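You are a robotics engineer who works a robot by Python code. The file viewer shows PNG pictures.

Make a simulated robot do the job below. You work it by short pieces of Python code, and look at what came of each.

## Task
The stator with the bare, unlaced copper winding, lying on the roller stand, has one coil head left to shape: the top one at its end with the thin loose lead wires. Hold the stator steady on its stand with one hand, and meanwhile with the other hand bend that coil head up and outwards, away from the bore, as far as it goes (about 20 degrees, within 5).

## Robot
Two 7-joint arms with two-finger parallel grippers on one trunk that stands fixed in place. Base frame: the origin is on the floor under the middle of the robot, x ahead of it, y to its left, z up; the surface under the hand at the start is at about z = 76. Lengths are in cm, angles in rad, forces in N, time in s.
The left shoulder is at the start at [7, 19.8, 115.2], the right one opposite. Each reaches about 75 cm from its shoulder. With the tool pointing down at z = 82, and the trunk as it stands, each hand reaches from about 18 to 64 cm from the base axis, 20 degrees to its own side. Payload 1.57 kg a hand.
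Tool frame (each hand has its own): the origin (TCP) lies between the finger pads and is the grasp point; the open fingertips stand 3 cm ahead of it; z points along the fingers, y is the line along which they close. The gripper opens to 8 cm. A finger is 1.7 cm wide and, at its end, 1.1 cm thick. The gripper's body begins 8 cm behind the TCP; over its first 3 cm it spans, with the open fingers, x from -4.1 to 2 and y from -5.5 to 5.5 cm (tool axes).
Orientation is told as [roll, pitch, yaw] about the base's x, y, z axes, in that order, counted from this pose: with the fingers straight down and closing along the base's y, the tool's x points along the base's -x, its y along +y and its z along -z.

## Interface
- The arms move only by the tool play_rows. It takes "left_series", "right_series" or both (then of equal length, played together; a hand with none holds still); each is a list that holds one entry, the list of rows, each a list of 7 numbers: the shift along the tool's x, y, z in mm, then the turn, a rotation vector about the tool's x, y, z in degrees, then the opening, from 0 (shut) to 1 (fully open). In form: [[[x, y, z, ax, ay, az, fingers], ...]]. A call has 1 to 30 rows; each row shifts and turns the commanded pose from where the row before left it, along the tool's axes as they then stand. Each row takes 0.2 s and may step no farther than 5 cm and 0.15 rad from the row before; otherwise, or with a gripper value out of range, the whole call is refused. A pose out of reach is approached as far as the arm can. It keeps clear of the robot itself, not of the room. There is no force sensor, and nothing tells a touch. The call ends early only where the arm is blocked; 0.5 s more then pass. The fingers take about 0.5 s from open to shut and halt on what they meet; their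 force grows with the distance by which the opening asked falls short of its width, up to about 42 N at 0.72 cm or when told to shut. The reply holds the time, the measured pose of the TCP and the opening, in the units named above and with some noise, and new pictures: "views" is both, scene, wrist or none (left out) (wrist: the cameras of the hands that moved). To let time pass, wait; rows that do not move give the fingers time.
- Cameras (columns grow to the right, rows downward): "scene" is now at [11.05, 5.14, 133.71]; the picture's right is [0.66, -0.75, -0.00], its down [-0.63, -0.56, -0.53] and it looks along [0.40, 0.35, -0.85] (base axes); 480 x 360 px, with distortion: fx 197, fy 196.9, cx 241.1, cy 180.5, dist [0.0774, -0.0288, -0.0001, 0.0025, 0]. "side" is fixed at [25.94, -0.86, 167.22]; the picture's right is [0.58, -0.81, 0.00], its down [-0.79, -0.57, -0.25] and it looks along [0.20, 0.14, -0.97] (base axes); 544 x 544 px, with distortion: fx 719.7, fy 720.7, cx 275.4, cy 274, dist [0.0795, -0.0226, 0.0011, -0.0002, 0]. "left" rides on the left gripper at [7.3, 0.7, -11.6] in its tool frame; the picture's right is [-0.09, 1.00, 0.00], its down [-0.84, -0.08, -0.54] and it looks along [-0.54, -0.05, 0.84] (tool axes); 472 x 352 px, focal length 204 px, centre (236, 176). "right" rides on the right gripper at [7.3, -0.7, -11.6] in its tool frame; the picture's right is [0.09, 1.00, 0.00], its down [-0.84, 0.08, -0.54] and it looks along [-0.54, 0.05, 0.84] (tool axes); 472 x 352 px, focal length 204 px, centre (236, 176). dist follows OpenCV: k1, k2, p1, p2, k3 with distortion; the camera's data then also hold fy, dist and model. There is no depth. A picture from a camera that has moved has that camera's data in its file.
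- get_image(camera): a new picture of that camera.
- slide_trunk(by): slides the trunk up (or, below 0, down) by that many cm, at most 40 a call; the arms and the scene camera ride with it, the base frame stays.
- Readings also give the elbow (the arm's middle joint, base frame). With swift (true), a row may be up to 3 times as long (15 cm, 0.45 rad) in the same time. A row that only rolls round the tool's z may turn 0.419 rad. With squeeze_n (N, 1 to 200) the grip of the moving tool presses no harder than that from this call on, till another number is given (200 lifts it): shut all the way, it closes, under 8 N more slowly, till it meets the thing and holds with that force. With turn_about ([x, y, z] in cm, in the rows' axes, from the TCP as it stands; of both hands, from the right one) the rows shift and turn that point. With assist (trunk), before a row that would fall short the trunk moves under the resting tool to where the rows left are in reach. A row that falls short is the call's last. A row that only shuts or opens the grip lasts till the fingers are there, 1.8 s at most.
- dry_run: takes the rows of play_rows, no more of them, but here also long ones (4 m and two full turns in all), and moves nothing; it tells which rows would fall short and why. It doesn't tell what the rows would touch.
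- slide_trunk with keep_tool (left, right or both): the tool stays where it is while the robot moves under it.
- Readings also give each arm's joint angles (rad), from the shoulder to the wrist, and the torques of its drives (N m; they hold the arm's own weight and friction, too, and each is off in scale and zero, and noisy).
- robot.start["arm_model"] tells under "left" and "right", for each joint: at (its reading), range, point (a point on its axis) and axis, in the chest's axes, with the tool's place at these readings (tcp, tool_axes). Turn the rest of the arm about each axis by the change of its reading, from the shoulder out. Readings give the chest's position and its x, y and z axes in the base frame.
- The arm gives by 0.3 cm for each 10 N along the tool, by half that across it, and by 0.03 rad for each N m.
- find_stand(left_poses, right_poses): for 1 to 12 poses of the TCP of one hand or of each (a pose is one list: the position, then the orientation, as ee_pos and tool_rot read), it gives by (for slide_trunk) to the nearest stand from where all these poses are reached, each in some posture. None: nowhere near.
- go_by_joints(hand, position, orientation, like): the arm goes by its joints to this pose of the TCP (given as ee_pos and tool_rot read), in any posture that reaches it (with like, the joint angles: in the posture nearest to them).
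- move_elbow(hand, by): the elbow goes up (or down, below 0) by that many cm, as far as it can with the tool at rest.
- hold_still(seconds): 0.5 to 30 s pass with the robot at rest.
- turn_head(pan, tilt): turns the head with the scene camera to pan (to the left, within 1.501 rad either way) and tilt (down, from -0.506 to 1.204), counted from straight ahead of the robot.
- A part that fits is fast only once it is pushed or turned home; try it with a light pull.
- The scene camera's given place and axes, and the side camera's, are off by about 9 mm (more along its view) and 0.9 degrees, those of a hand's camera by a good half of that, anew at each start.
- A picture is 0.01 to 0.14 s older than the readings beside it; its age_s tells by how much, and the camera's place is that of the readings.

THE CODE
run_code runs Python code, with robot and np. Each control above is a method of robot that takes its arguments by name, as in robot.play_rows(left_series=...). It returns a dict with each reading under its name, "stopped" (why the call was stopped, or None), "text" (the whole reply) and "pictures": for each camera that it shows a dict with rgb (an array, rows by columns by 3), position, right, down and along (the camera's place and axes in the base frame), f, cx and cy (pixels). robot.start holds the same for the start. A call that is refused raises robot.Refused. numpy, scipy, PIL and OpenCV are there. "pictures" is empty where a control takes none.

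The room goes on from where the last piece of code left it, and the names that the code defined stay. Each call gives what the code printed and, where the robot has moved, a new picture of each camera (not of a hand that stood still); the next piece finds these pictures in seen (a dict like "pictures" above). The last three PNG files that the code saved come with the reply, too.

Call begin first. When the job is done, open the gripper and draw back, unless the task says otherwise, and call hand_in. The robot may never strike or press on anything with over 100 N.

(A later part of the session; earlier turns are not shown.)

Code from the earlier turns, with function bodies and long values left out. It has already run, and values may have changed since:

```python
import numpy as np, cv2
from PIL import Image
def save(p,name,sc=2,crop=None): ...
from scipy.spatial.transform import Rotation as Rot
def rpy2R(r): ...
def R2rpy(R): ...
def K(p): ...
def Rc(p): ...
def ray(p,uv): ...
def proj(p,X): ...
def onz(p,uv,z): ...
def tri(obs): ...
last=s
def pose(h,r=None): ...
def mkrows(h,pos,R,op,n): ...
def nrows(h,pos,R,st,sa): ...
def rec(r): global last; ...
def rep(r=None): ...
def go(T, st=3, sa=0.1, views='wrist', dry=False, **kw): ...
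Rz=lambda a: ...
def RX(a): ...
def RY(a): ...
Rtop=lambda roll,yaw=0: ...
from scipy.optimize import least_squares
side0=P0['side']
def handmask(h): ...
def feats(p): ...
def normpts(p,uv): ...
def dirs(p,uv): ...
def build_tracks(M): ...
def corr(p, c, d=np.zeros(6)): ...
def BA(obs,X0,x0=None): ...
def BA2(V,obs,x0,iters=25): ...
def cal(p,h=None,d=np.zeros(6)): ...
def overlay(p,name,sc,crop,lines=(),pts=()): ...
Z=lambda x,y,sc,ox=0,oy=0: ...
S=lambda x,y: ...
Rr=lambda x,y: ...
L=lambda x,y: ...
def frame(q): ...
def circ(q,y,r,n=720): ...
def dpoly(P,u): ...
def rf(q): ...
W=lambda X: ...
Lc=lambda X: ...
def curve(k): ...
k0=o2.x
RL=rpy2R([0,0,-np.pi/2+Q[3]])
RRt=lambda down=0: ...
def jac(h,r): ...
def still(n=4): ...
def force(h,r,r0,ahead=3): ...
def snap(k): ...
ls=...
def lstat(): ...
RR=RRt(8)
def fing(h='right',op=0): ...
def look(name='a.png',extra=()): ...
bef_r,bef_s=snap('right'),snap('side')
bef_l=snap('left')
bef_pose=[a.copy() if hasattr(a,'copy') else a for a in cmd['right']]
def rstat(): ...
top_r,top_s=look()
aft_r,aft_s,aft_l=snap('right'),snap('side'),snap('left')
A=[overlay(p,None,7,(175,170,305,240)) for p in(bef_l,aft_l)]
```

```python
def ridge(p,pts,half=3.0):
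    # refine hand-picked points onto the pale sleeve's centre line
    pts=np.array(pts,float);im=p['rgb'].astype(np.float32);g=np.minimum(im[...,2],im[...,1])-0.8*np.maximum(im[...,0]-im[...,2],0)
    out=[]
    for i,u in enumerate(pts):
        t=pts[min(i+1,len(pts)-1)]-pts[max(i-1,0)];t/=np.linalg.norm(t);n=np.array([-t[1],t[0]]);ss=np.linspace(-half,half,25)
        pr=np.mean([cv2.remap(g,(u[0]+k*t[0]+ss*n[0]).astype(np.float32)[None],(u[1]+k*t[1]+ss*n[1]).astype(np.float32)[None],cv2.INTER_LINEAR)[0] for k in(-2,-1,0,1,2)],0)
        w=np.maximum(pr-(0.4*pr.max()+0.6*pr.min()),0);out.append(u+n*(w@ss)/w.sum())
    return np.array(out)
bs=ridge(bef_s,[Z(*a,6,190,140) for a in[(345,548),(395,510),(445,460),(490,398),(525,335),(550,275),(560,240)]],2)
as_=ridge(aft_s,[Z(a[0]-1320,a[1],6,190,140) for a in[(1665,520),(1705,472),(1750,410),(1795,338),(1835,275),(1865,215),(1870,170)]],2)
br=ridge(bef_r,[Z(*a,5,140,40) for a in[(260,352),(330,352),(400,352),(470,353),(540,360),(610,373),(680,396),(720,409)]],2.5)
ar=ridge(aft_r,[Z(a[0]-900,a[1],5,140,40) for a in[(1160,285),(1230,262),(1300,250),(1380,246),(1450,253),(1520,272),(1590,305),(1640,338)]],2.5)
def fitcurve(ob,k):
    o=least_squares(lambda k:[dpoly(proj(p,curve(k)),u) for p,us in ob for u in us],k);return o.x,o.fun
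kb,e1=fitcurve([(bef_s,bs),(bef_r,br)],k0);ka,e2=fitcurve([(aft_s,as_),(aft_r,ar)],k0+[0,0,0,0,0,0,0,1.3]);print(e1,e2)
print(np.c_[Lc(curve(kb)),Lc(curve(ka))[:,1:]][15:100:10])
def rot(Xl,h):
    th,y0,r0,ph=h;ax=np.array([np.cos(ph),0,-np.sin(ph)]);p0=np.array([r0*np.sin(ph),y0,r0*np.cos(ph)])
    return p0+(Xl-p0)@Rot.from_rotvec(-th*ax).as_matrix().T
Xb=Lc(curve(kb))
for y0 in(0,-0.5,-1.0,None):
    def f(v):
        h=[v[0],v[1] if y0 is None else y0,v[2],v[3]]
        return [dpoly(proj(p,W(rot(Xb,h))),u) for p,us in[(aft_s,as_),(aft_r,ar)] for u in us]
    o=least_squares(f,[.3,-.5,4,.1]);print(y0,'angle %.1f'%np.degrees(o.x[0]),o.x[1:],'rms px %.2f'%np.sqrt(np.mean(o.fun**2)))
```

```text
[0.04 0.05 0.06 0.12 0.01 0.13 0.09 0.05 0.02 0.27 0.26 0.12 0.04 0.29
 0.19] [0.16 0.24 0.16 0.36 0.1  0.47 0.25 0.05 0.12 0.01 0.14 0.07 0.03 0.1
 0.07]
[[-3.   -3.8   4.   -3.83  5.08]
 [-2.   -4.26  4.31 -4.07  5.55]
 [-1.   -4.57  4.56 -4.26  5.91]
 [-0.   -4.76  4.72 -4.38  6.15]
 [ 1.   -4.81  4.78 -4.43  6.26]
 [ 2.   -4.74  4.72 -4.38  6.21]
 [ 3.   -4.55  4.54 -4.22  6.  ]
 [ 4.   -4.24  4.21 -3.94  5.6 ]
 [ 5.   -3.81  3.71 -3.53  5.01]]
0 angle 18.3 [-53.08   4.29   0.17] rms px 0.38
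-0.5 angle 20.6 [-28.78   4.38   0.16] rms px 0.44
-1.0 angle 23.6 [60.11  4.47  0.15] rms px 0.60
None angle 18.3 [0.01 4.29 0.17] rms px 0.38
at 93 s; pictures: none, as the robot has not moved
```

```python
r=go({'right':(W([1.1,-8,3.5]),RR,0)},st=0.6,views='none')
r=go({'right':(W([1.1,-5.9,3.8]),RR,0)},st=0.4,views='none');rstat()
for z in np.arange(4.2,5.9,0.15):
    r=go({'right':(W([1.1,-5.9,z]),RR,0)},st=0.1,views='none');F,d=rstat()
    if F[2]>27 or r['stopped']:break
t2_r,t2_s=look()
```

```text
cmd [ 1.1 -5.9  3.8] R [ 0.83 -6.15  3.94] pitch 8.1 defl [-0.27 -0.07 -0.08] F [ 0.24 -1.07  0.22] | L [-0.17  3.84  9.83] [ -2.48   1.64 -18.95] 6.86
cmd [ 1.1 -5.9  4.2] R [ 1.02 -6.06  4.32] pitch 8.0 defl [-0.08  0.04 -0.1 ] F [ 0.23 -0.85  0.03] | L [-0.17  3.84  9.83] [ -2.51   1.59 -18.79] 6.86
cmd [ 1.1  -5.9   4.35] R [ 0.93 -6.15  4.37] pitch 7.9 defl [-0.17 -0.06 -0.2 ] F [ 0.38 -0.81  0.14] | L [-0.17  3.84  9.83] [ -2.48   1.56 -18.86] 6.86
cmd [ 1.1 -5.9  4.5] R [ 1.   -6.29  4.65] pitch 8.0 defl [-0.09 -0.19 -0.07] F [ 0.43 -0.73  0.34] | L [-0.18  3.84  9.83] [ -2.42   1.58 -18.87] 6.86
cmd [ 1.1  -5.9   4.65] R [ 0.97 -6.09  4.78] pitch 8.0 defl [-0.14  0.   -0.09] F [ 0.46 -0.93  0.29] | L [-0.18  3.84  9.83] [ -2.31   1.52 -18.97] 6.86
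cmd [ 1.1 -5.9  4.8] R [ 0.92 -6.13  4.76] pitch 8.1 defl [-0.18 -0.04 -0.26] F [-1.12 -1.65  3.75] | L [-0.17  3.84  9.83] [ -1.62   1.66 -19.38] 6.86
cmd [ 1.1  -5.9   4.95] R [ 0.92 -6.13  4.77] pitch 8.4 defl [-0.18 -0.04 -0.4 ] F [-1.17 -1.09  8.35] | L [-0.17  3.84  9.83] [ -0.98   1.62 -19.76] 6.86
cmd [ 1.1 -5.9  5.1] R [ 0.92 -6.13  4.8 ] pitch 8.6 defl [-0.18 -0.04 -0.52] F [-0.01 -0.77 17.83] | L [-0.17  3.85  9.83] [ -0.02   1.87 -20.6 ] 6.84
cmd [ 1.1  -5.9   5.25] R [ 0.96 -6.13  4.84] pitch 8.6 defl [-0.14 -0.03 -0.63] F [ 2.64 -1.6  18.68] | L [-0.16  3.85  9.83] [ -0.46   2.58 -20.81] 6.84
cmd [ 1.1 -5.9  5.4] R [ 1.16 -6.03  5.08] pitch 8.8 defl [ 0.05  0.08 -0.54] F [-2.12 -3.13 19.69] | L [-0.16  3.85  9.83] [  1.14   2.85 -21.95] 6.81
cmd [ 1.1  -5.9   5.55] R [ 1.16 -6.02  5.1 ] pitch 9.2 defl [ 0.05  0.09 -0.67] F [-1.83 -2.62 26.05] | L [-0.15  3.85  9.84] [  1.68   2.74 -22.31] 6.81
cmd [ 1.1 -5.9  5.7] R [ 1.07 -6.02  4.96] pitch 9.4 defl [-0.04  0.09 -0.96] F [ 1.85 -0.19 31.76] | L [-0.14  3.85  9.84] [  1.23   2.76 -22.5 ] 6.81
at 115 s; pictures: scene, right, side, a.png
```

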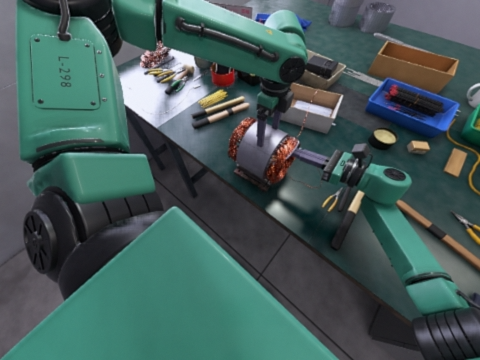

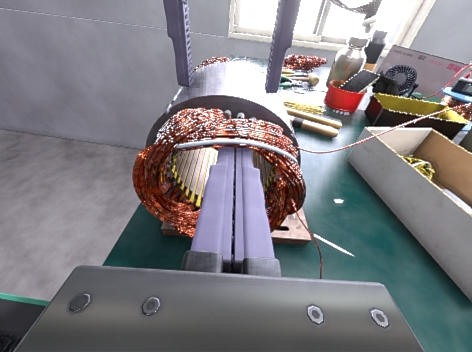

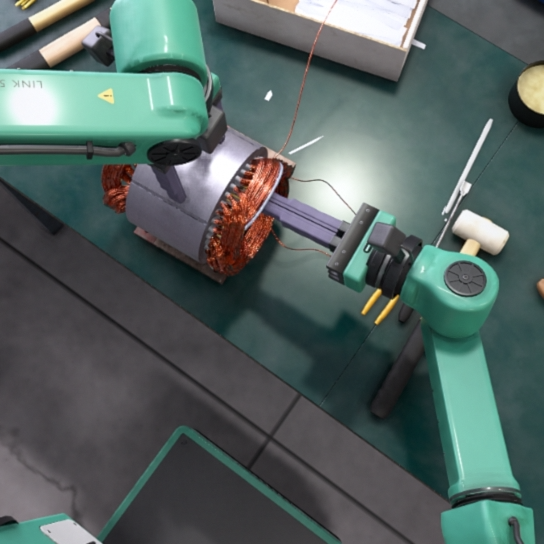

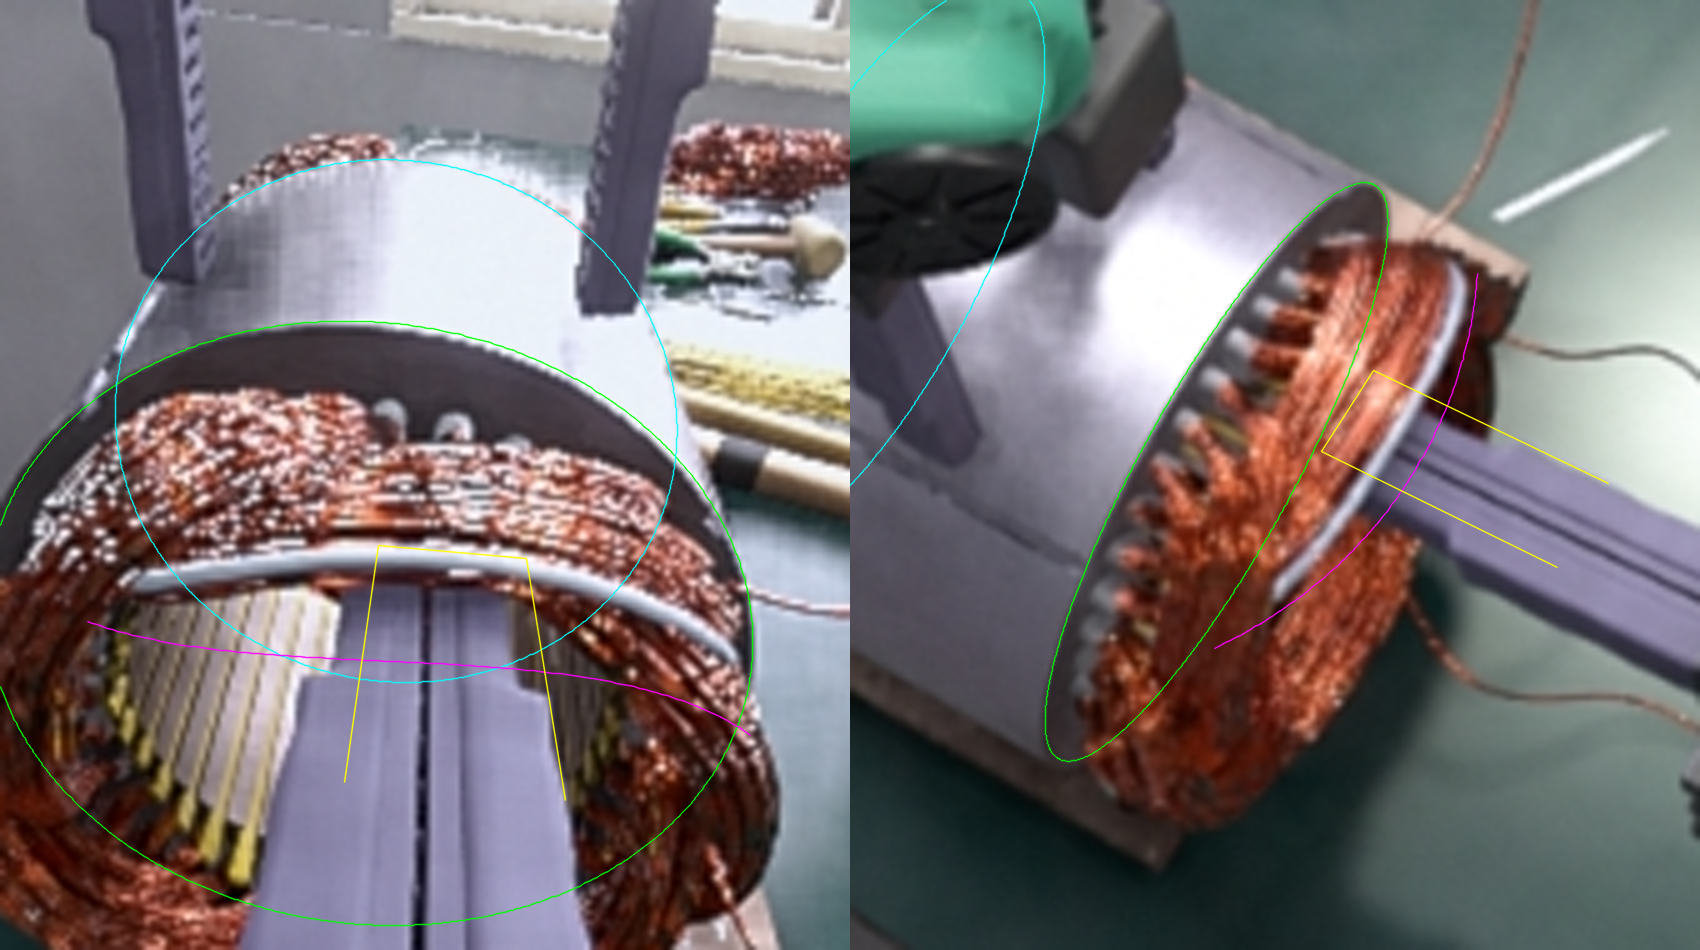

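```python
r=go({'right':(W([1.1,-5.9,4.2]),RR,0)},st=0.15,views='none')
r=go({'right':(W([1.1,-8,3.7]),RR,0)},st=0.6,views='none')
r=go({'right':(bef_pose[0],RR,0)},st=0.6,views='none');rstat()
a2_r,a2_s=snap('right'),snap('side')
def measure(pr,ps,th0=0.35):
    Xa=W(rot(Xb,[th0,0,4.29,0.17]))[18:96:11]
    us=ridge(ps,ridge(ps,proj(ps,Xa),2.5),2);ur=ridge(pr,ridge(pr,proj(pr,Xa),3.5),3)
    for y0 in(0,-0.5):
        o=least_squares(lambda v:[dpoly(proj(p,W(rot(Xb,[v[0],y0,v[1],v[2]]))),u) for p,uu_ in[(ps,us),(pr,ur)] for u in uu_],[.3,4,.1])
        print('hinge y',y0,'angle %.1f'%np.degrees(o.x[0]),o.x[1:],'rms %.2f'%np.sqrt(np.mean(o.fun**2)))
measure(aft_r,aft_s,.32);measure(a2_r,a2_s)
arcs=[W(rot(Xb,[np.radians(t),0,4.29,0.17]))[12:100] for t in(0,15,20,25)]
Image.fromarray(np.hstack([overlay(a2_r,None,6,(150,40,320,180),arcs),overlay(a2_s,None,6,(190,140,300,280),arcs)])).save('a.png')
```

```text
cmd [  1.  -10.    2.7] R [  0.84 -10.23   2.5 ] pitch 8.0 defl [-0.17 -0.04 -0.42] F [-0.   -2.05 -0.06] | L [-0.16  3.85  9.84] [ -2.29   1.83 -18.72] 6.81
hinge y 0 angle 18.4 [4.32 0.2 ] rms 0.45
hinge y -0.5 angle 20.7 [4.43 0.19] rms 0.53
hinge y 0 angle 19.8 [4.13 0.16] rms 0.38
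hinge y -0.5 angle 22.3 [4.27 0.15] rms 0.44
at 121 s; pictures: scene, right, side, a.png
```

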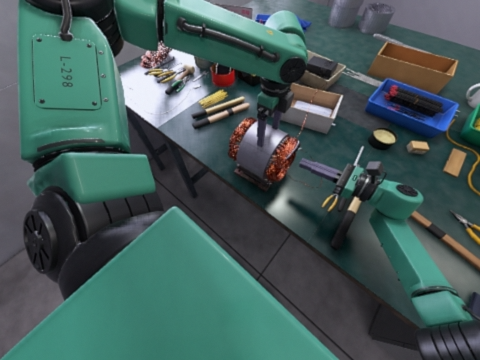

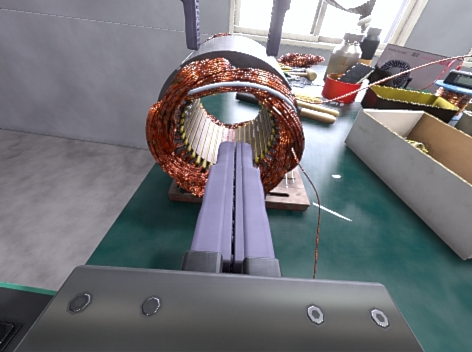

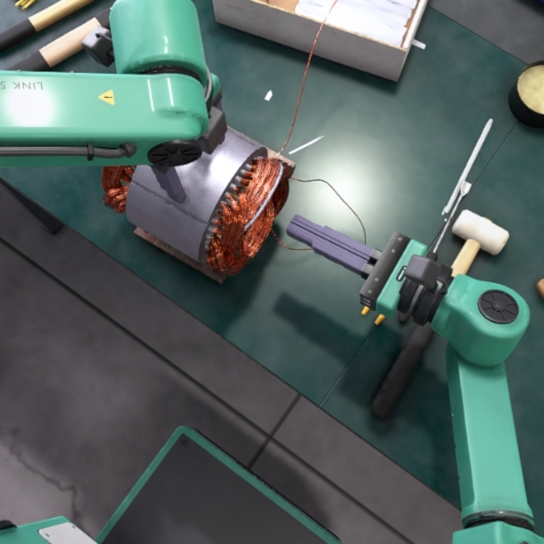

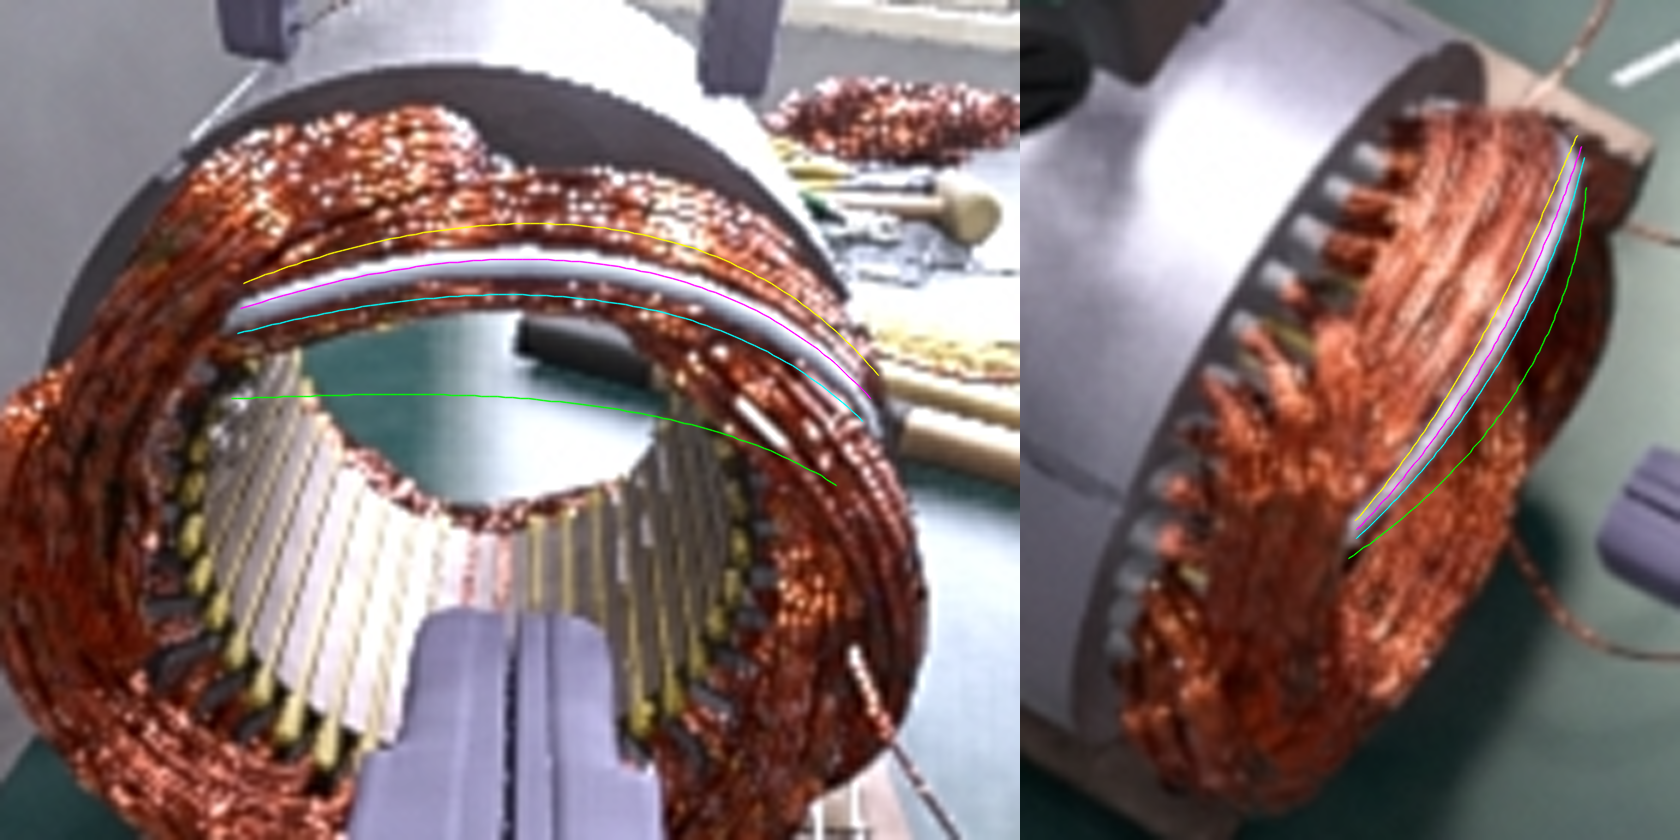

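```python
r=go({'right':(W([1.0,-15,6]),RRt(5),0)},st=1,views='none')
r=go({'left':(W([0.15,4.0,9.7]),RL,None)},st=0.12,views='none')
r=go({'left':(W([0.15,4.0,11.5]),RL,None)},st=0.3,views='none')
r=go({'left':(W([0.15,4.0,14]),RL,1.0),'right':(None,None,1.0)},st=0.6,views='none',squeeze_n=200)
r=go({'left':(W([0,13,24]),RL,1.0),'right':(W([1.0,-17,8]),RRt(0),1.0)},st=2,views='none')
rec(robot.hold_still(seconds=4));rep()
f_r,f_s=snap('right'),snap('side')
measure(f_r,f_s)
Image.fromarray(np.hstack([overlay(f_r,None,6,(160,100,310,250),arcs+ls[:1]),overlay(f_s,None,4,(90,75,315,300),arcs+ls[:2])])).save('a.png')
d=np.abs(f_s['rgb'].astype(int)-side0['rgb']).max(2)
Image.fromarray(np.hstack([side0['rgb'],f_s['rgb'],np.repeat(np.clip(d*3,0,255).astype(np.uint8)[...,None],3,2)])).save('b.png')
```

```text
left [ 45.59  33.93 110.54] [0.003, 0.004, -1.483] op 7.97 err [-0.21 -0.04 -0.01] [ 0.24 -0.15 -0.18] tq [8.0, 6.13, 5.7, -2.55, -0.79, -0.01, -0.06]
right [49.48  3.84 94.4 ] [1.756, 1.568, 0.275] op 7.98 err [-0.04 -0.35 -0.15] [ 0.04 -0.15 -0.06] tq [11.42, 0.2, 5.96, 4.65, 0.76, 0.33, -0.09]
hinge y 0 angle 20.4 [4.21 0.16] rms 0.44
hinge y -0.5 angle 22.9 [4.33 0.16] rms 0.49
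at 135 s; pictures: scene, right, left, side, a.png, b.png
```

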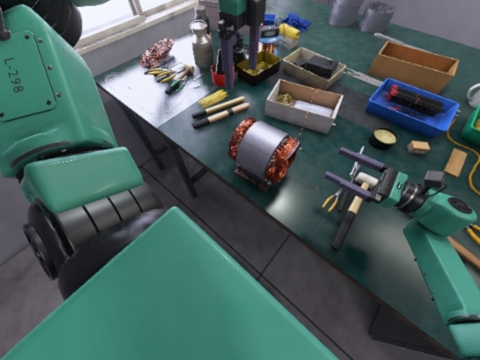

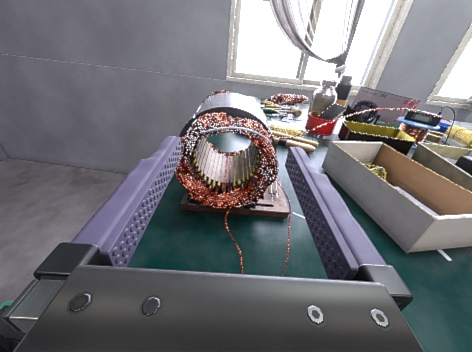

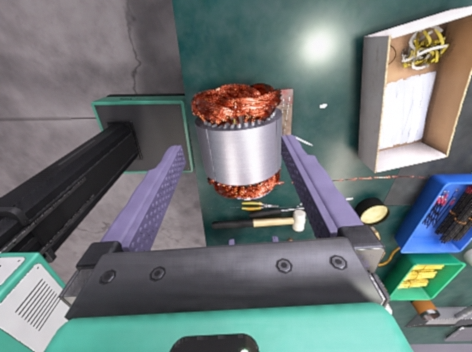

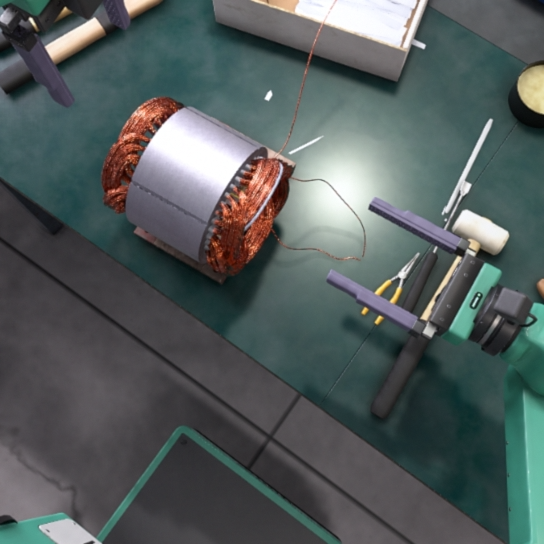

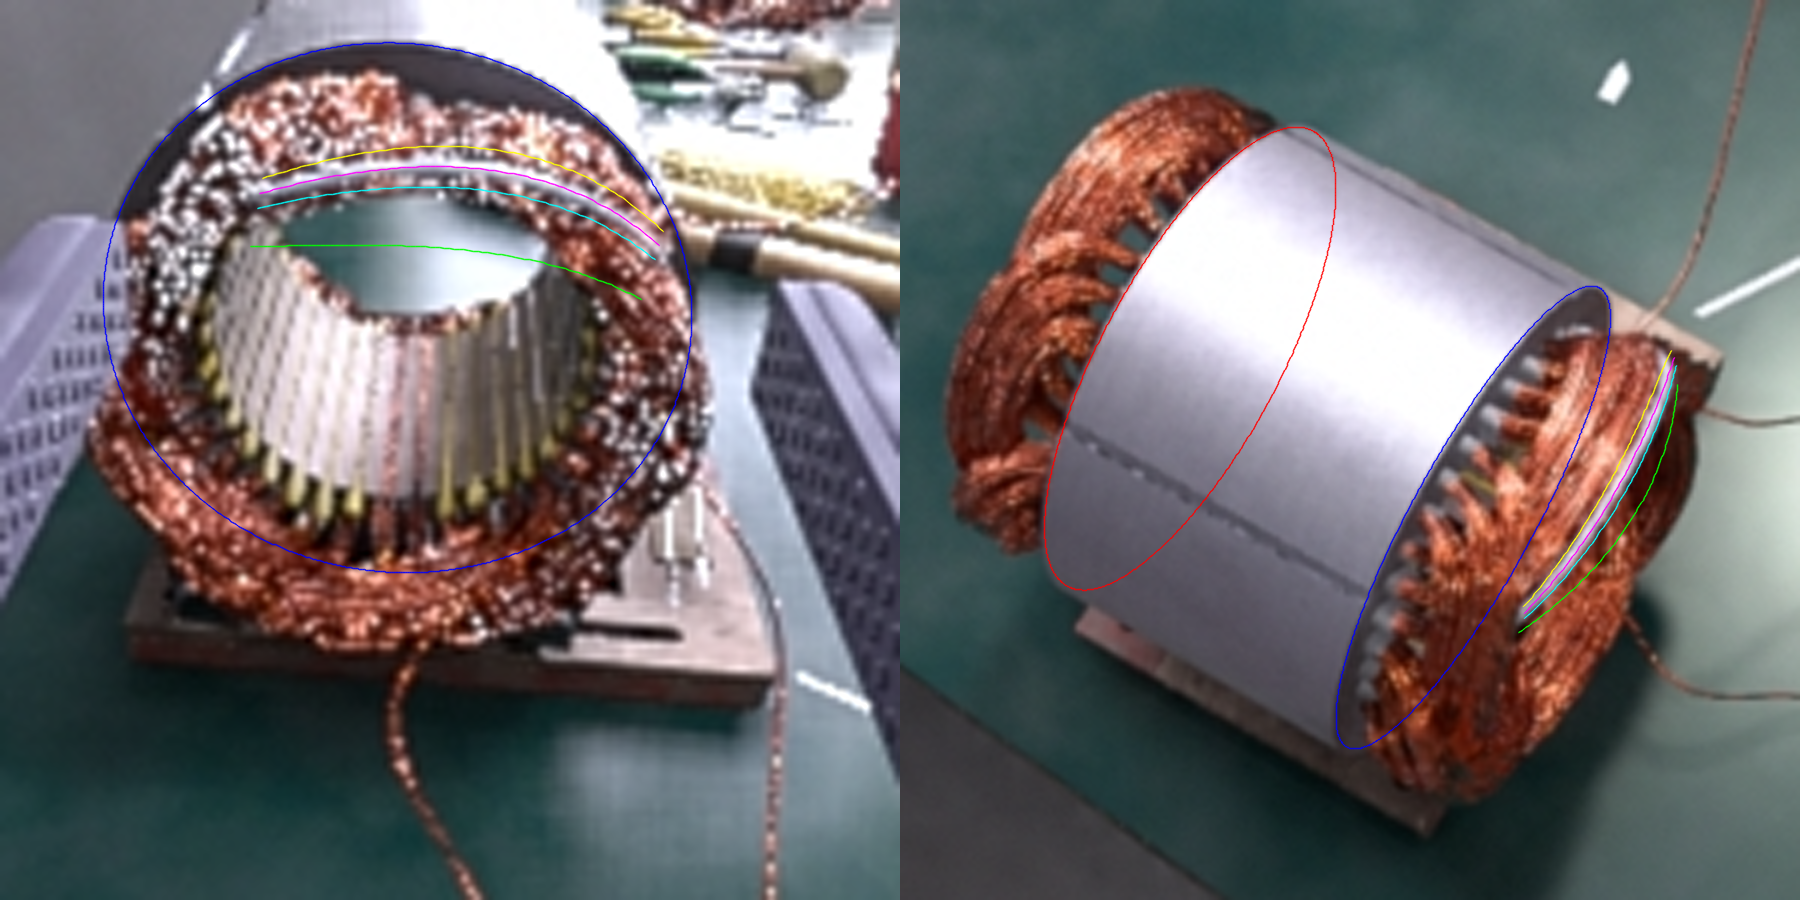

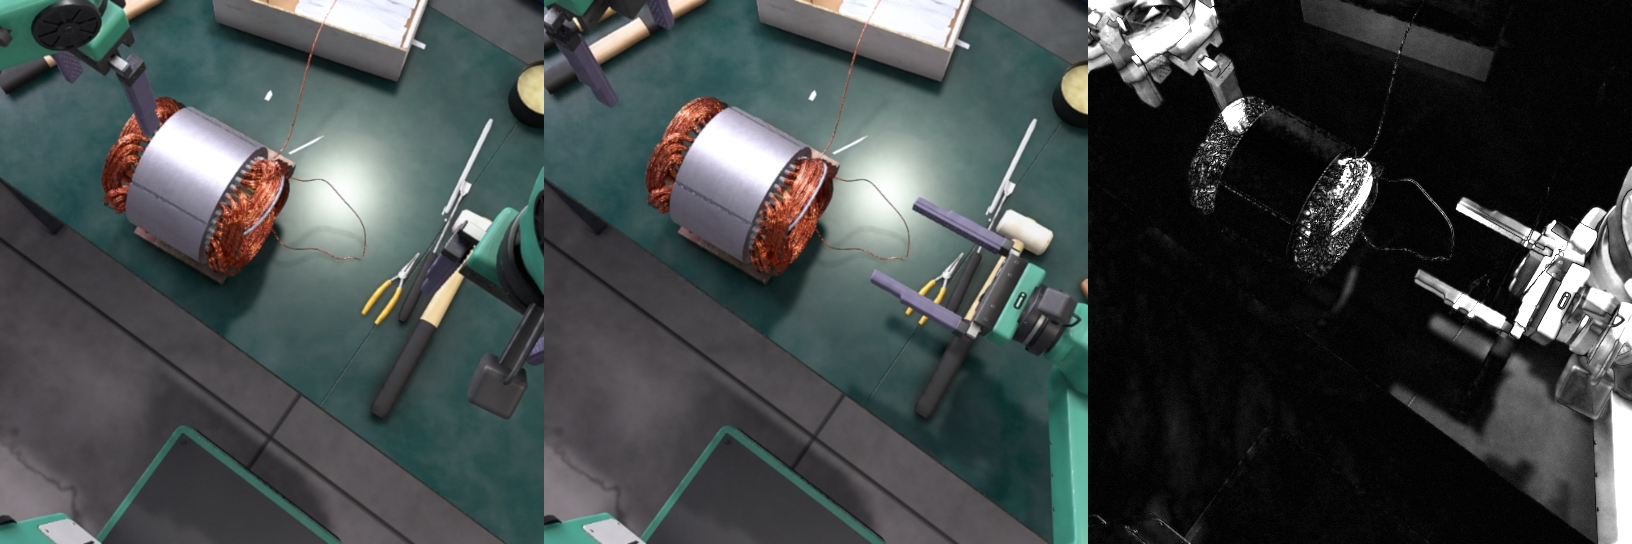

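```python
T={'right':(W([-1.0,-25,17]),RRt(25),1.0),'left':(W([-1,15,27]),RL,1.0)}
d=go(T,dry=True)
if 'every row is in reach' in d['text']:
    r=go(T,st=2,views='both');rep()
```

```text
every row is in reach
left [ 44.31  35.87 113.42] [0.003, 0.004, -1.483] op 7.97 err [-0.31 -0.   -0.13] [ 0.24 -0.15 -0.18] tq [7.43, 6.65, 5.41, -2.67, -0.77, -0.01, -0.08]
right [ 48.04  -4.06 103.41] [0.001, 1.133, -1.484] op 7.98 err [-0.21 -0.1  -0.14] [-0.08 -0.03 -0.29] tq [10.75, 0.9, 7.92, 2.56, 1.17, -0.17, -0.11]
at 137 s; pictures: scene, right, left, side
```

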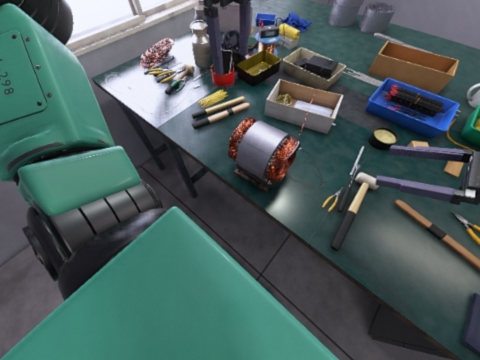

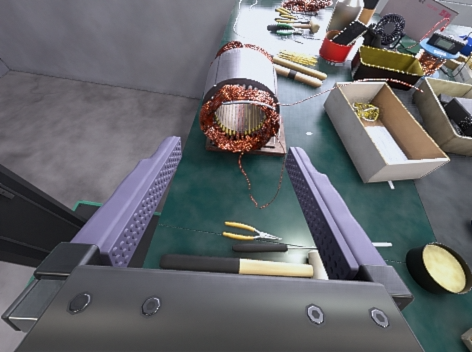

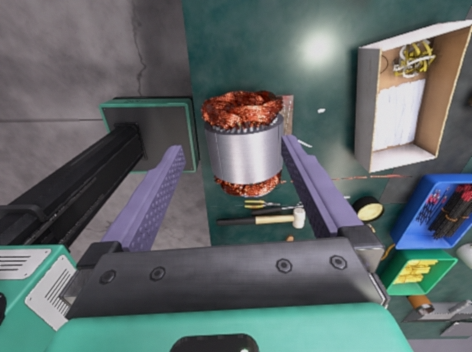

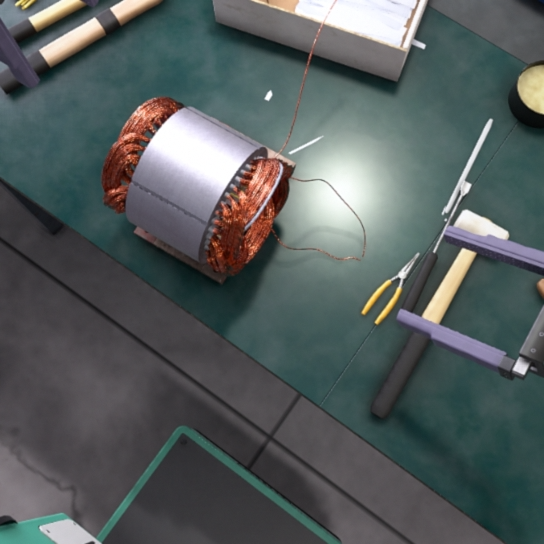

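Request:
hand_in()

```text
Handed in.
```

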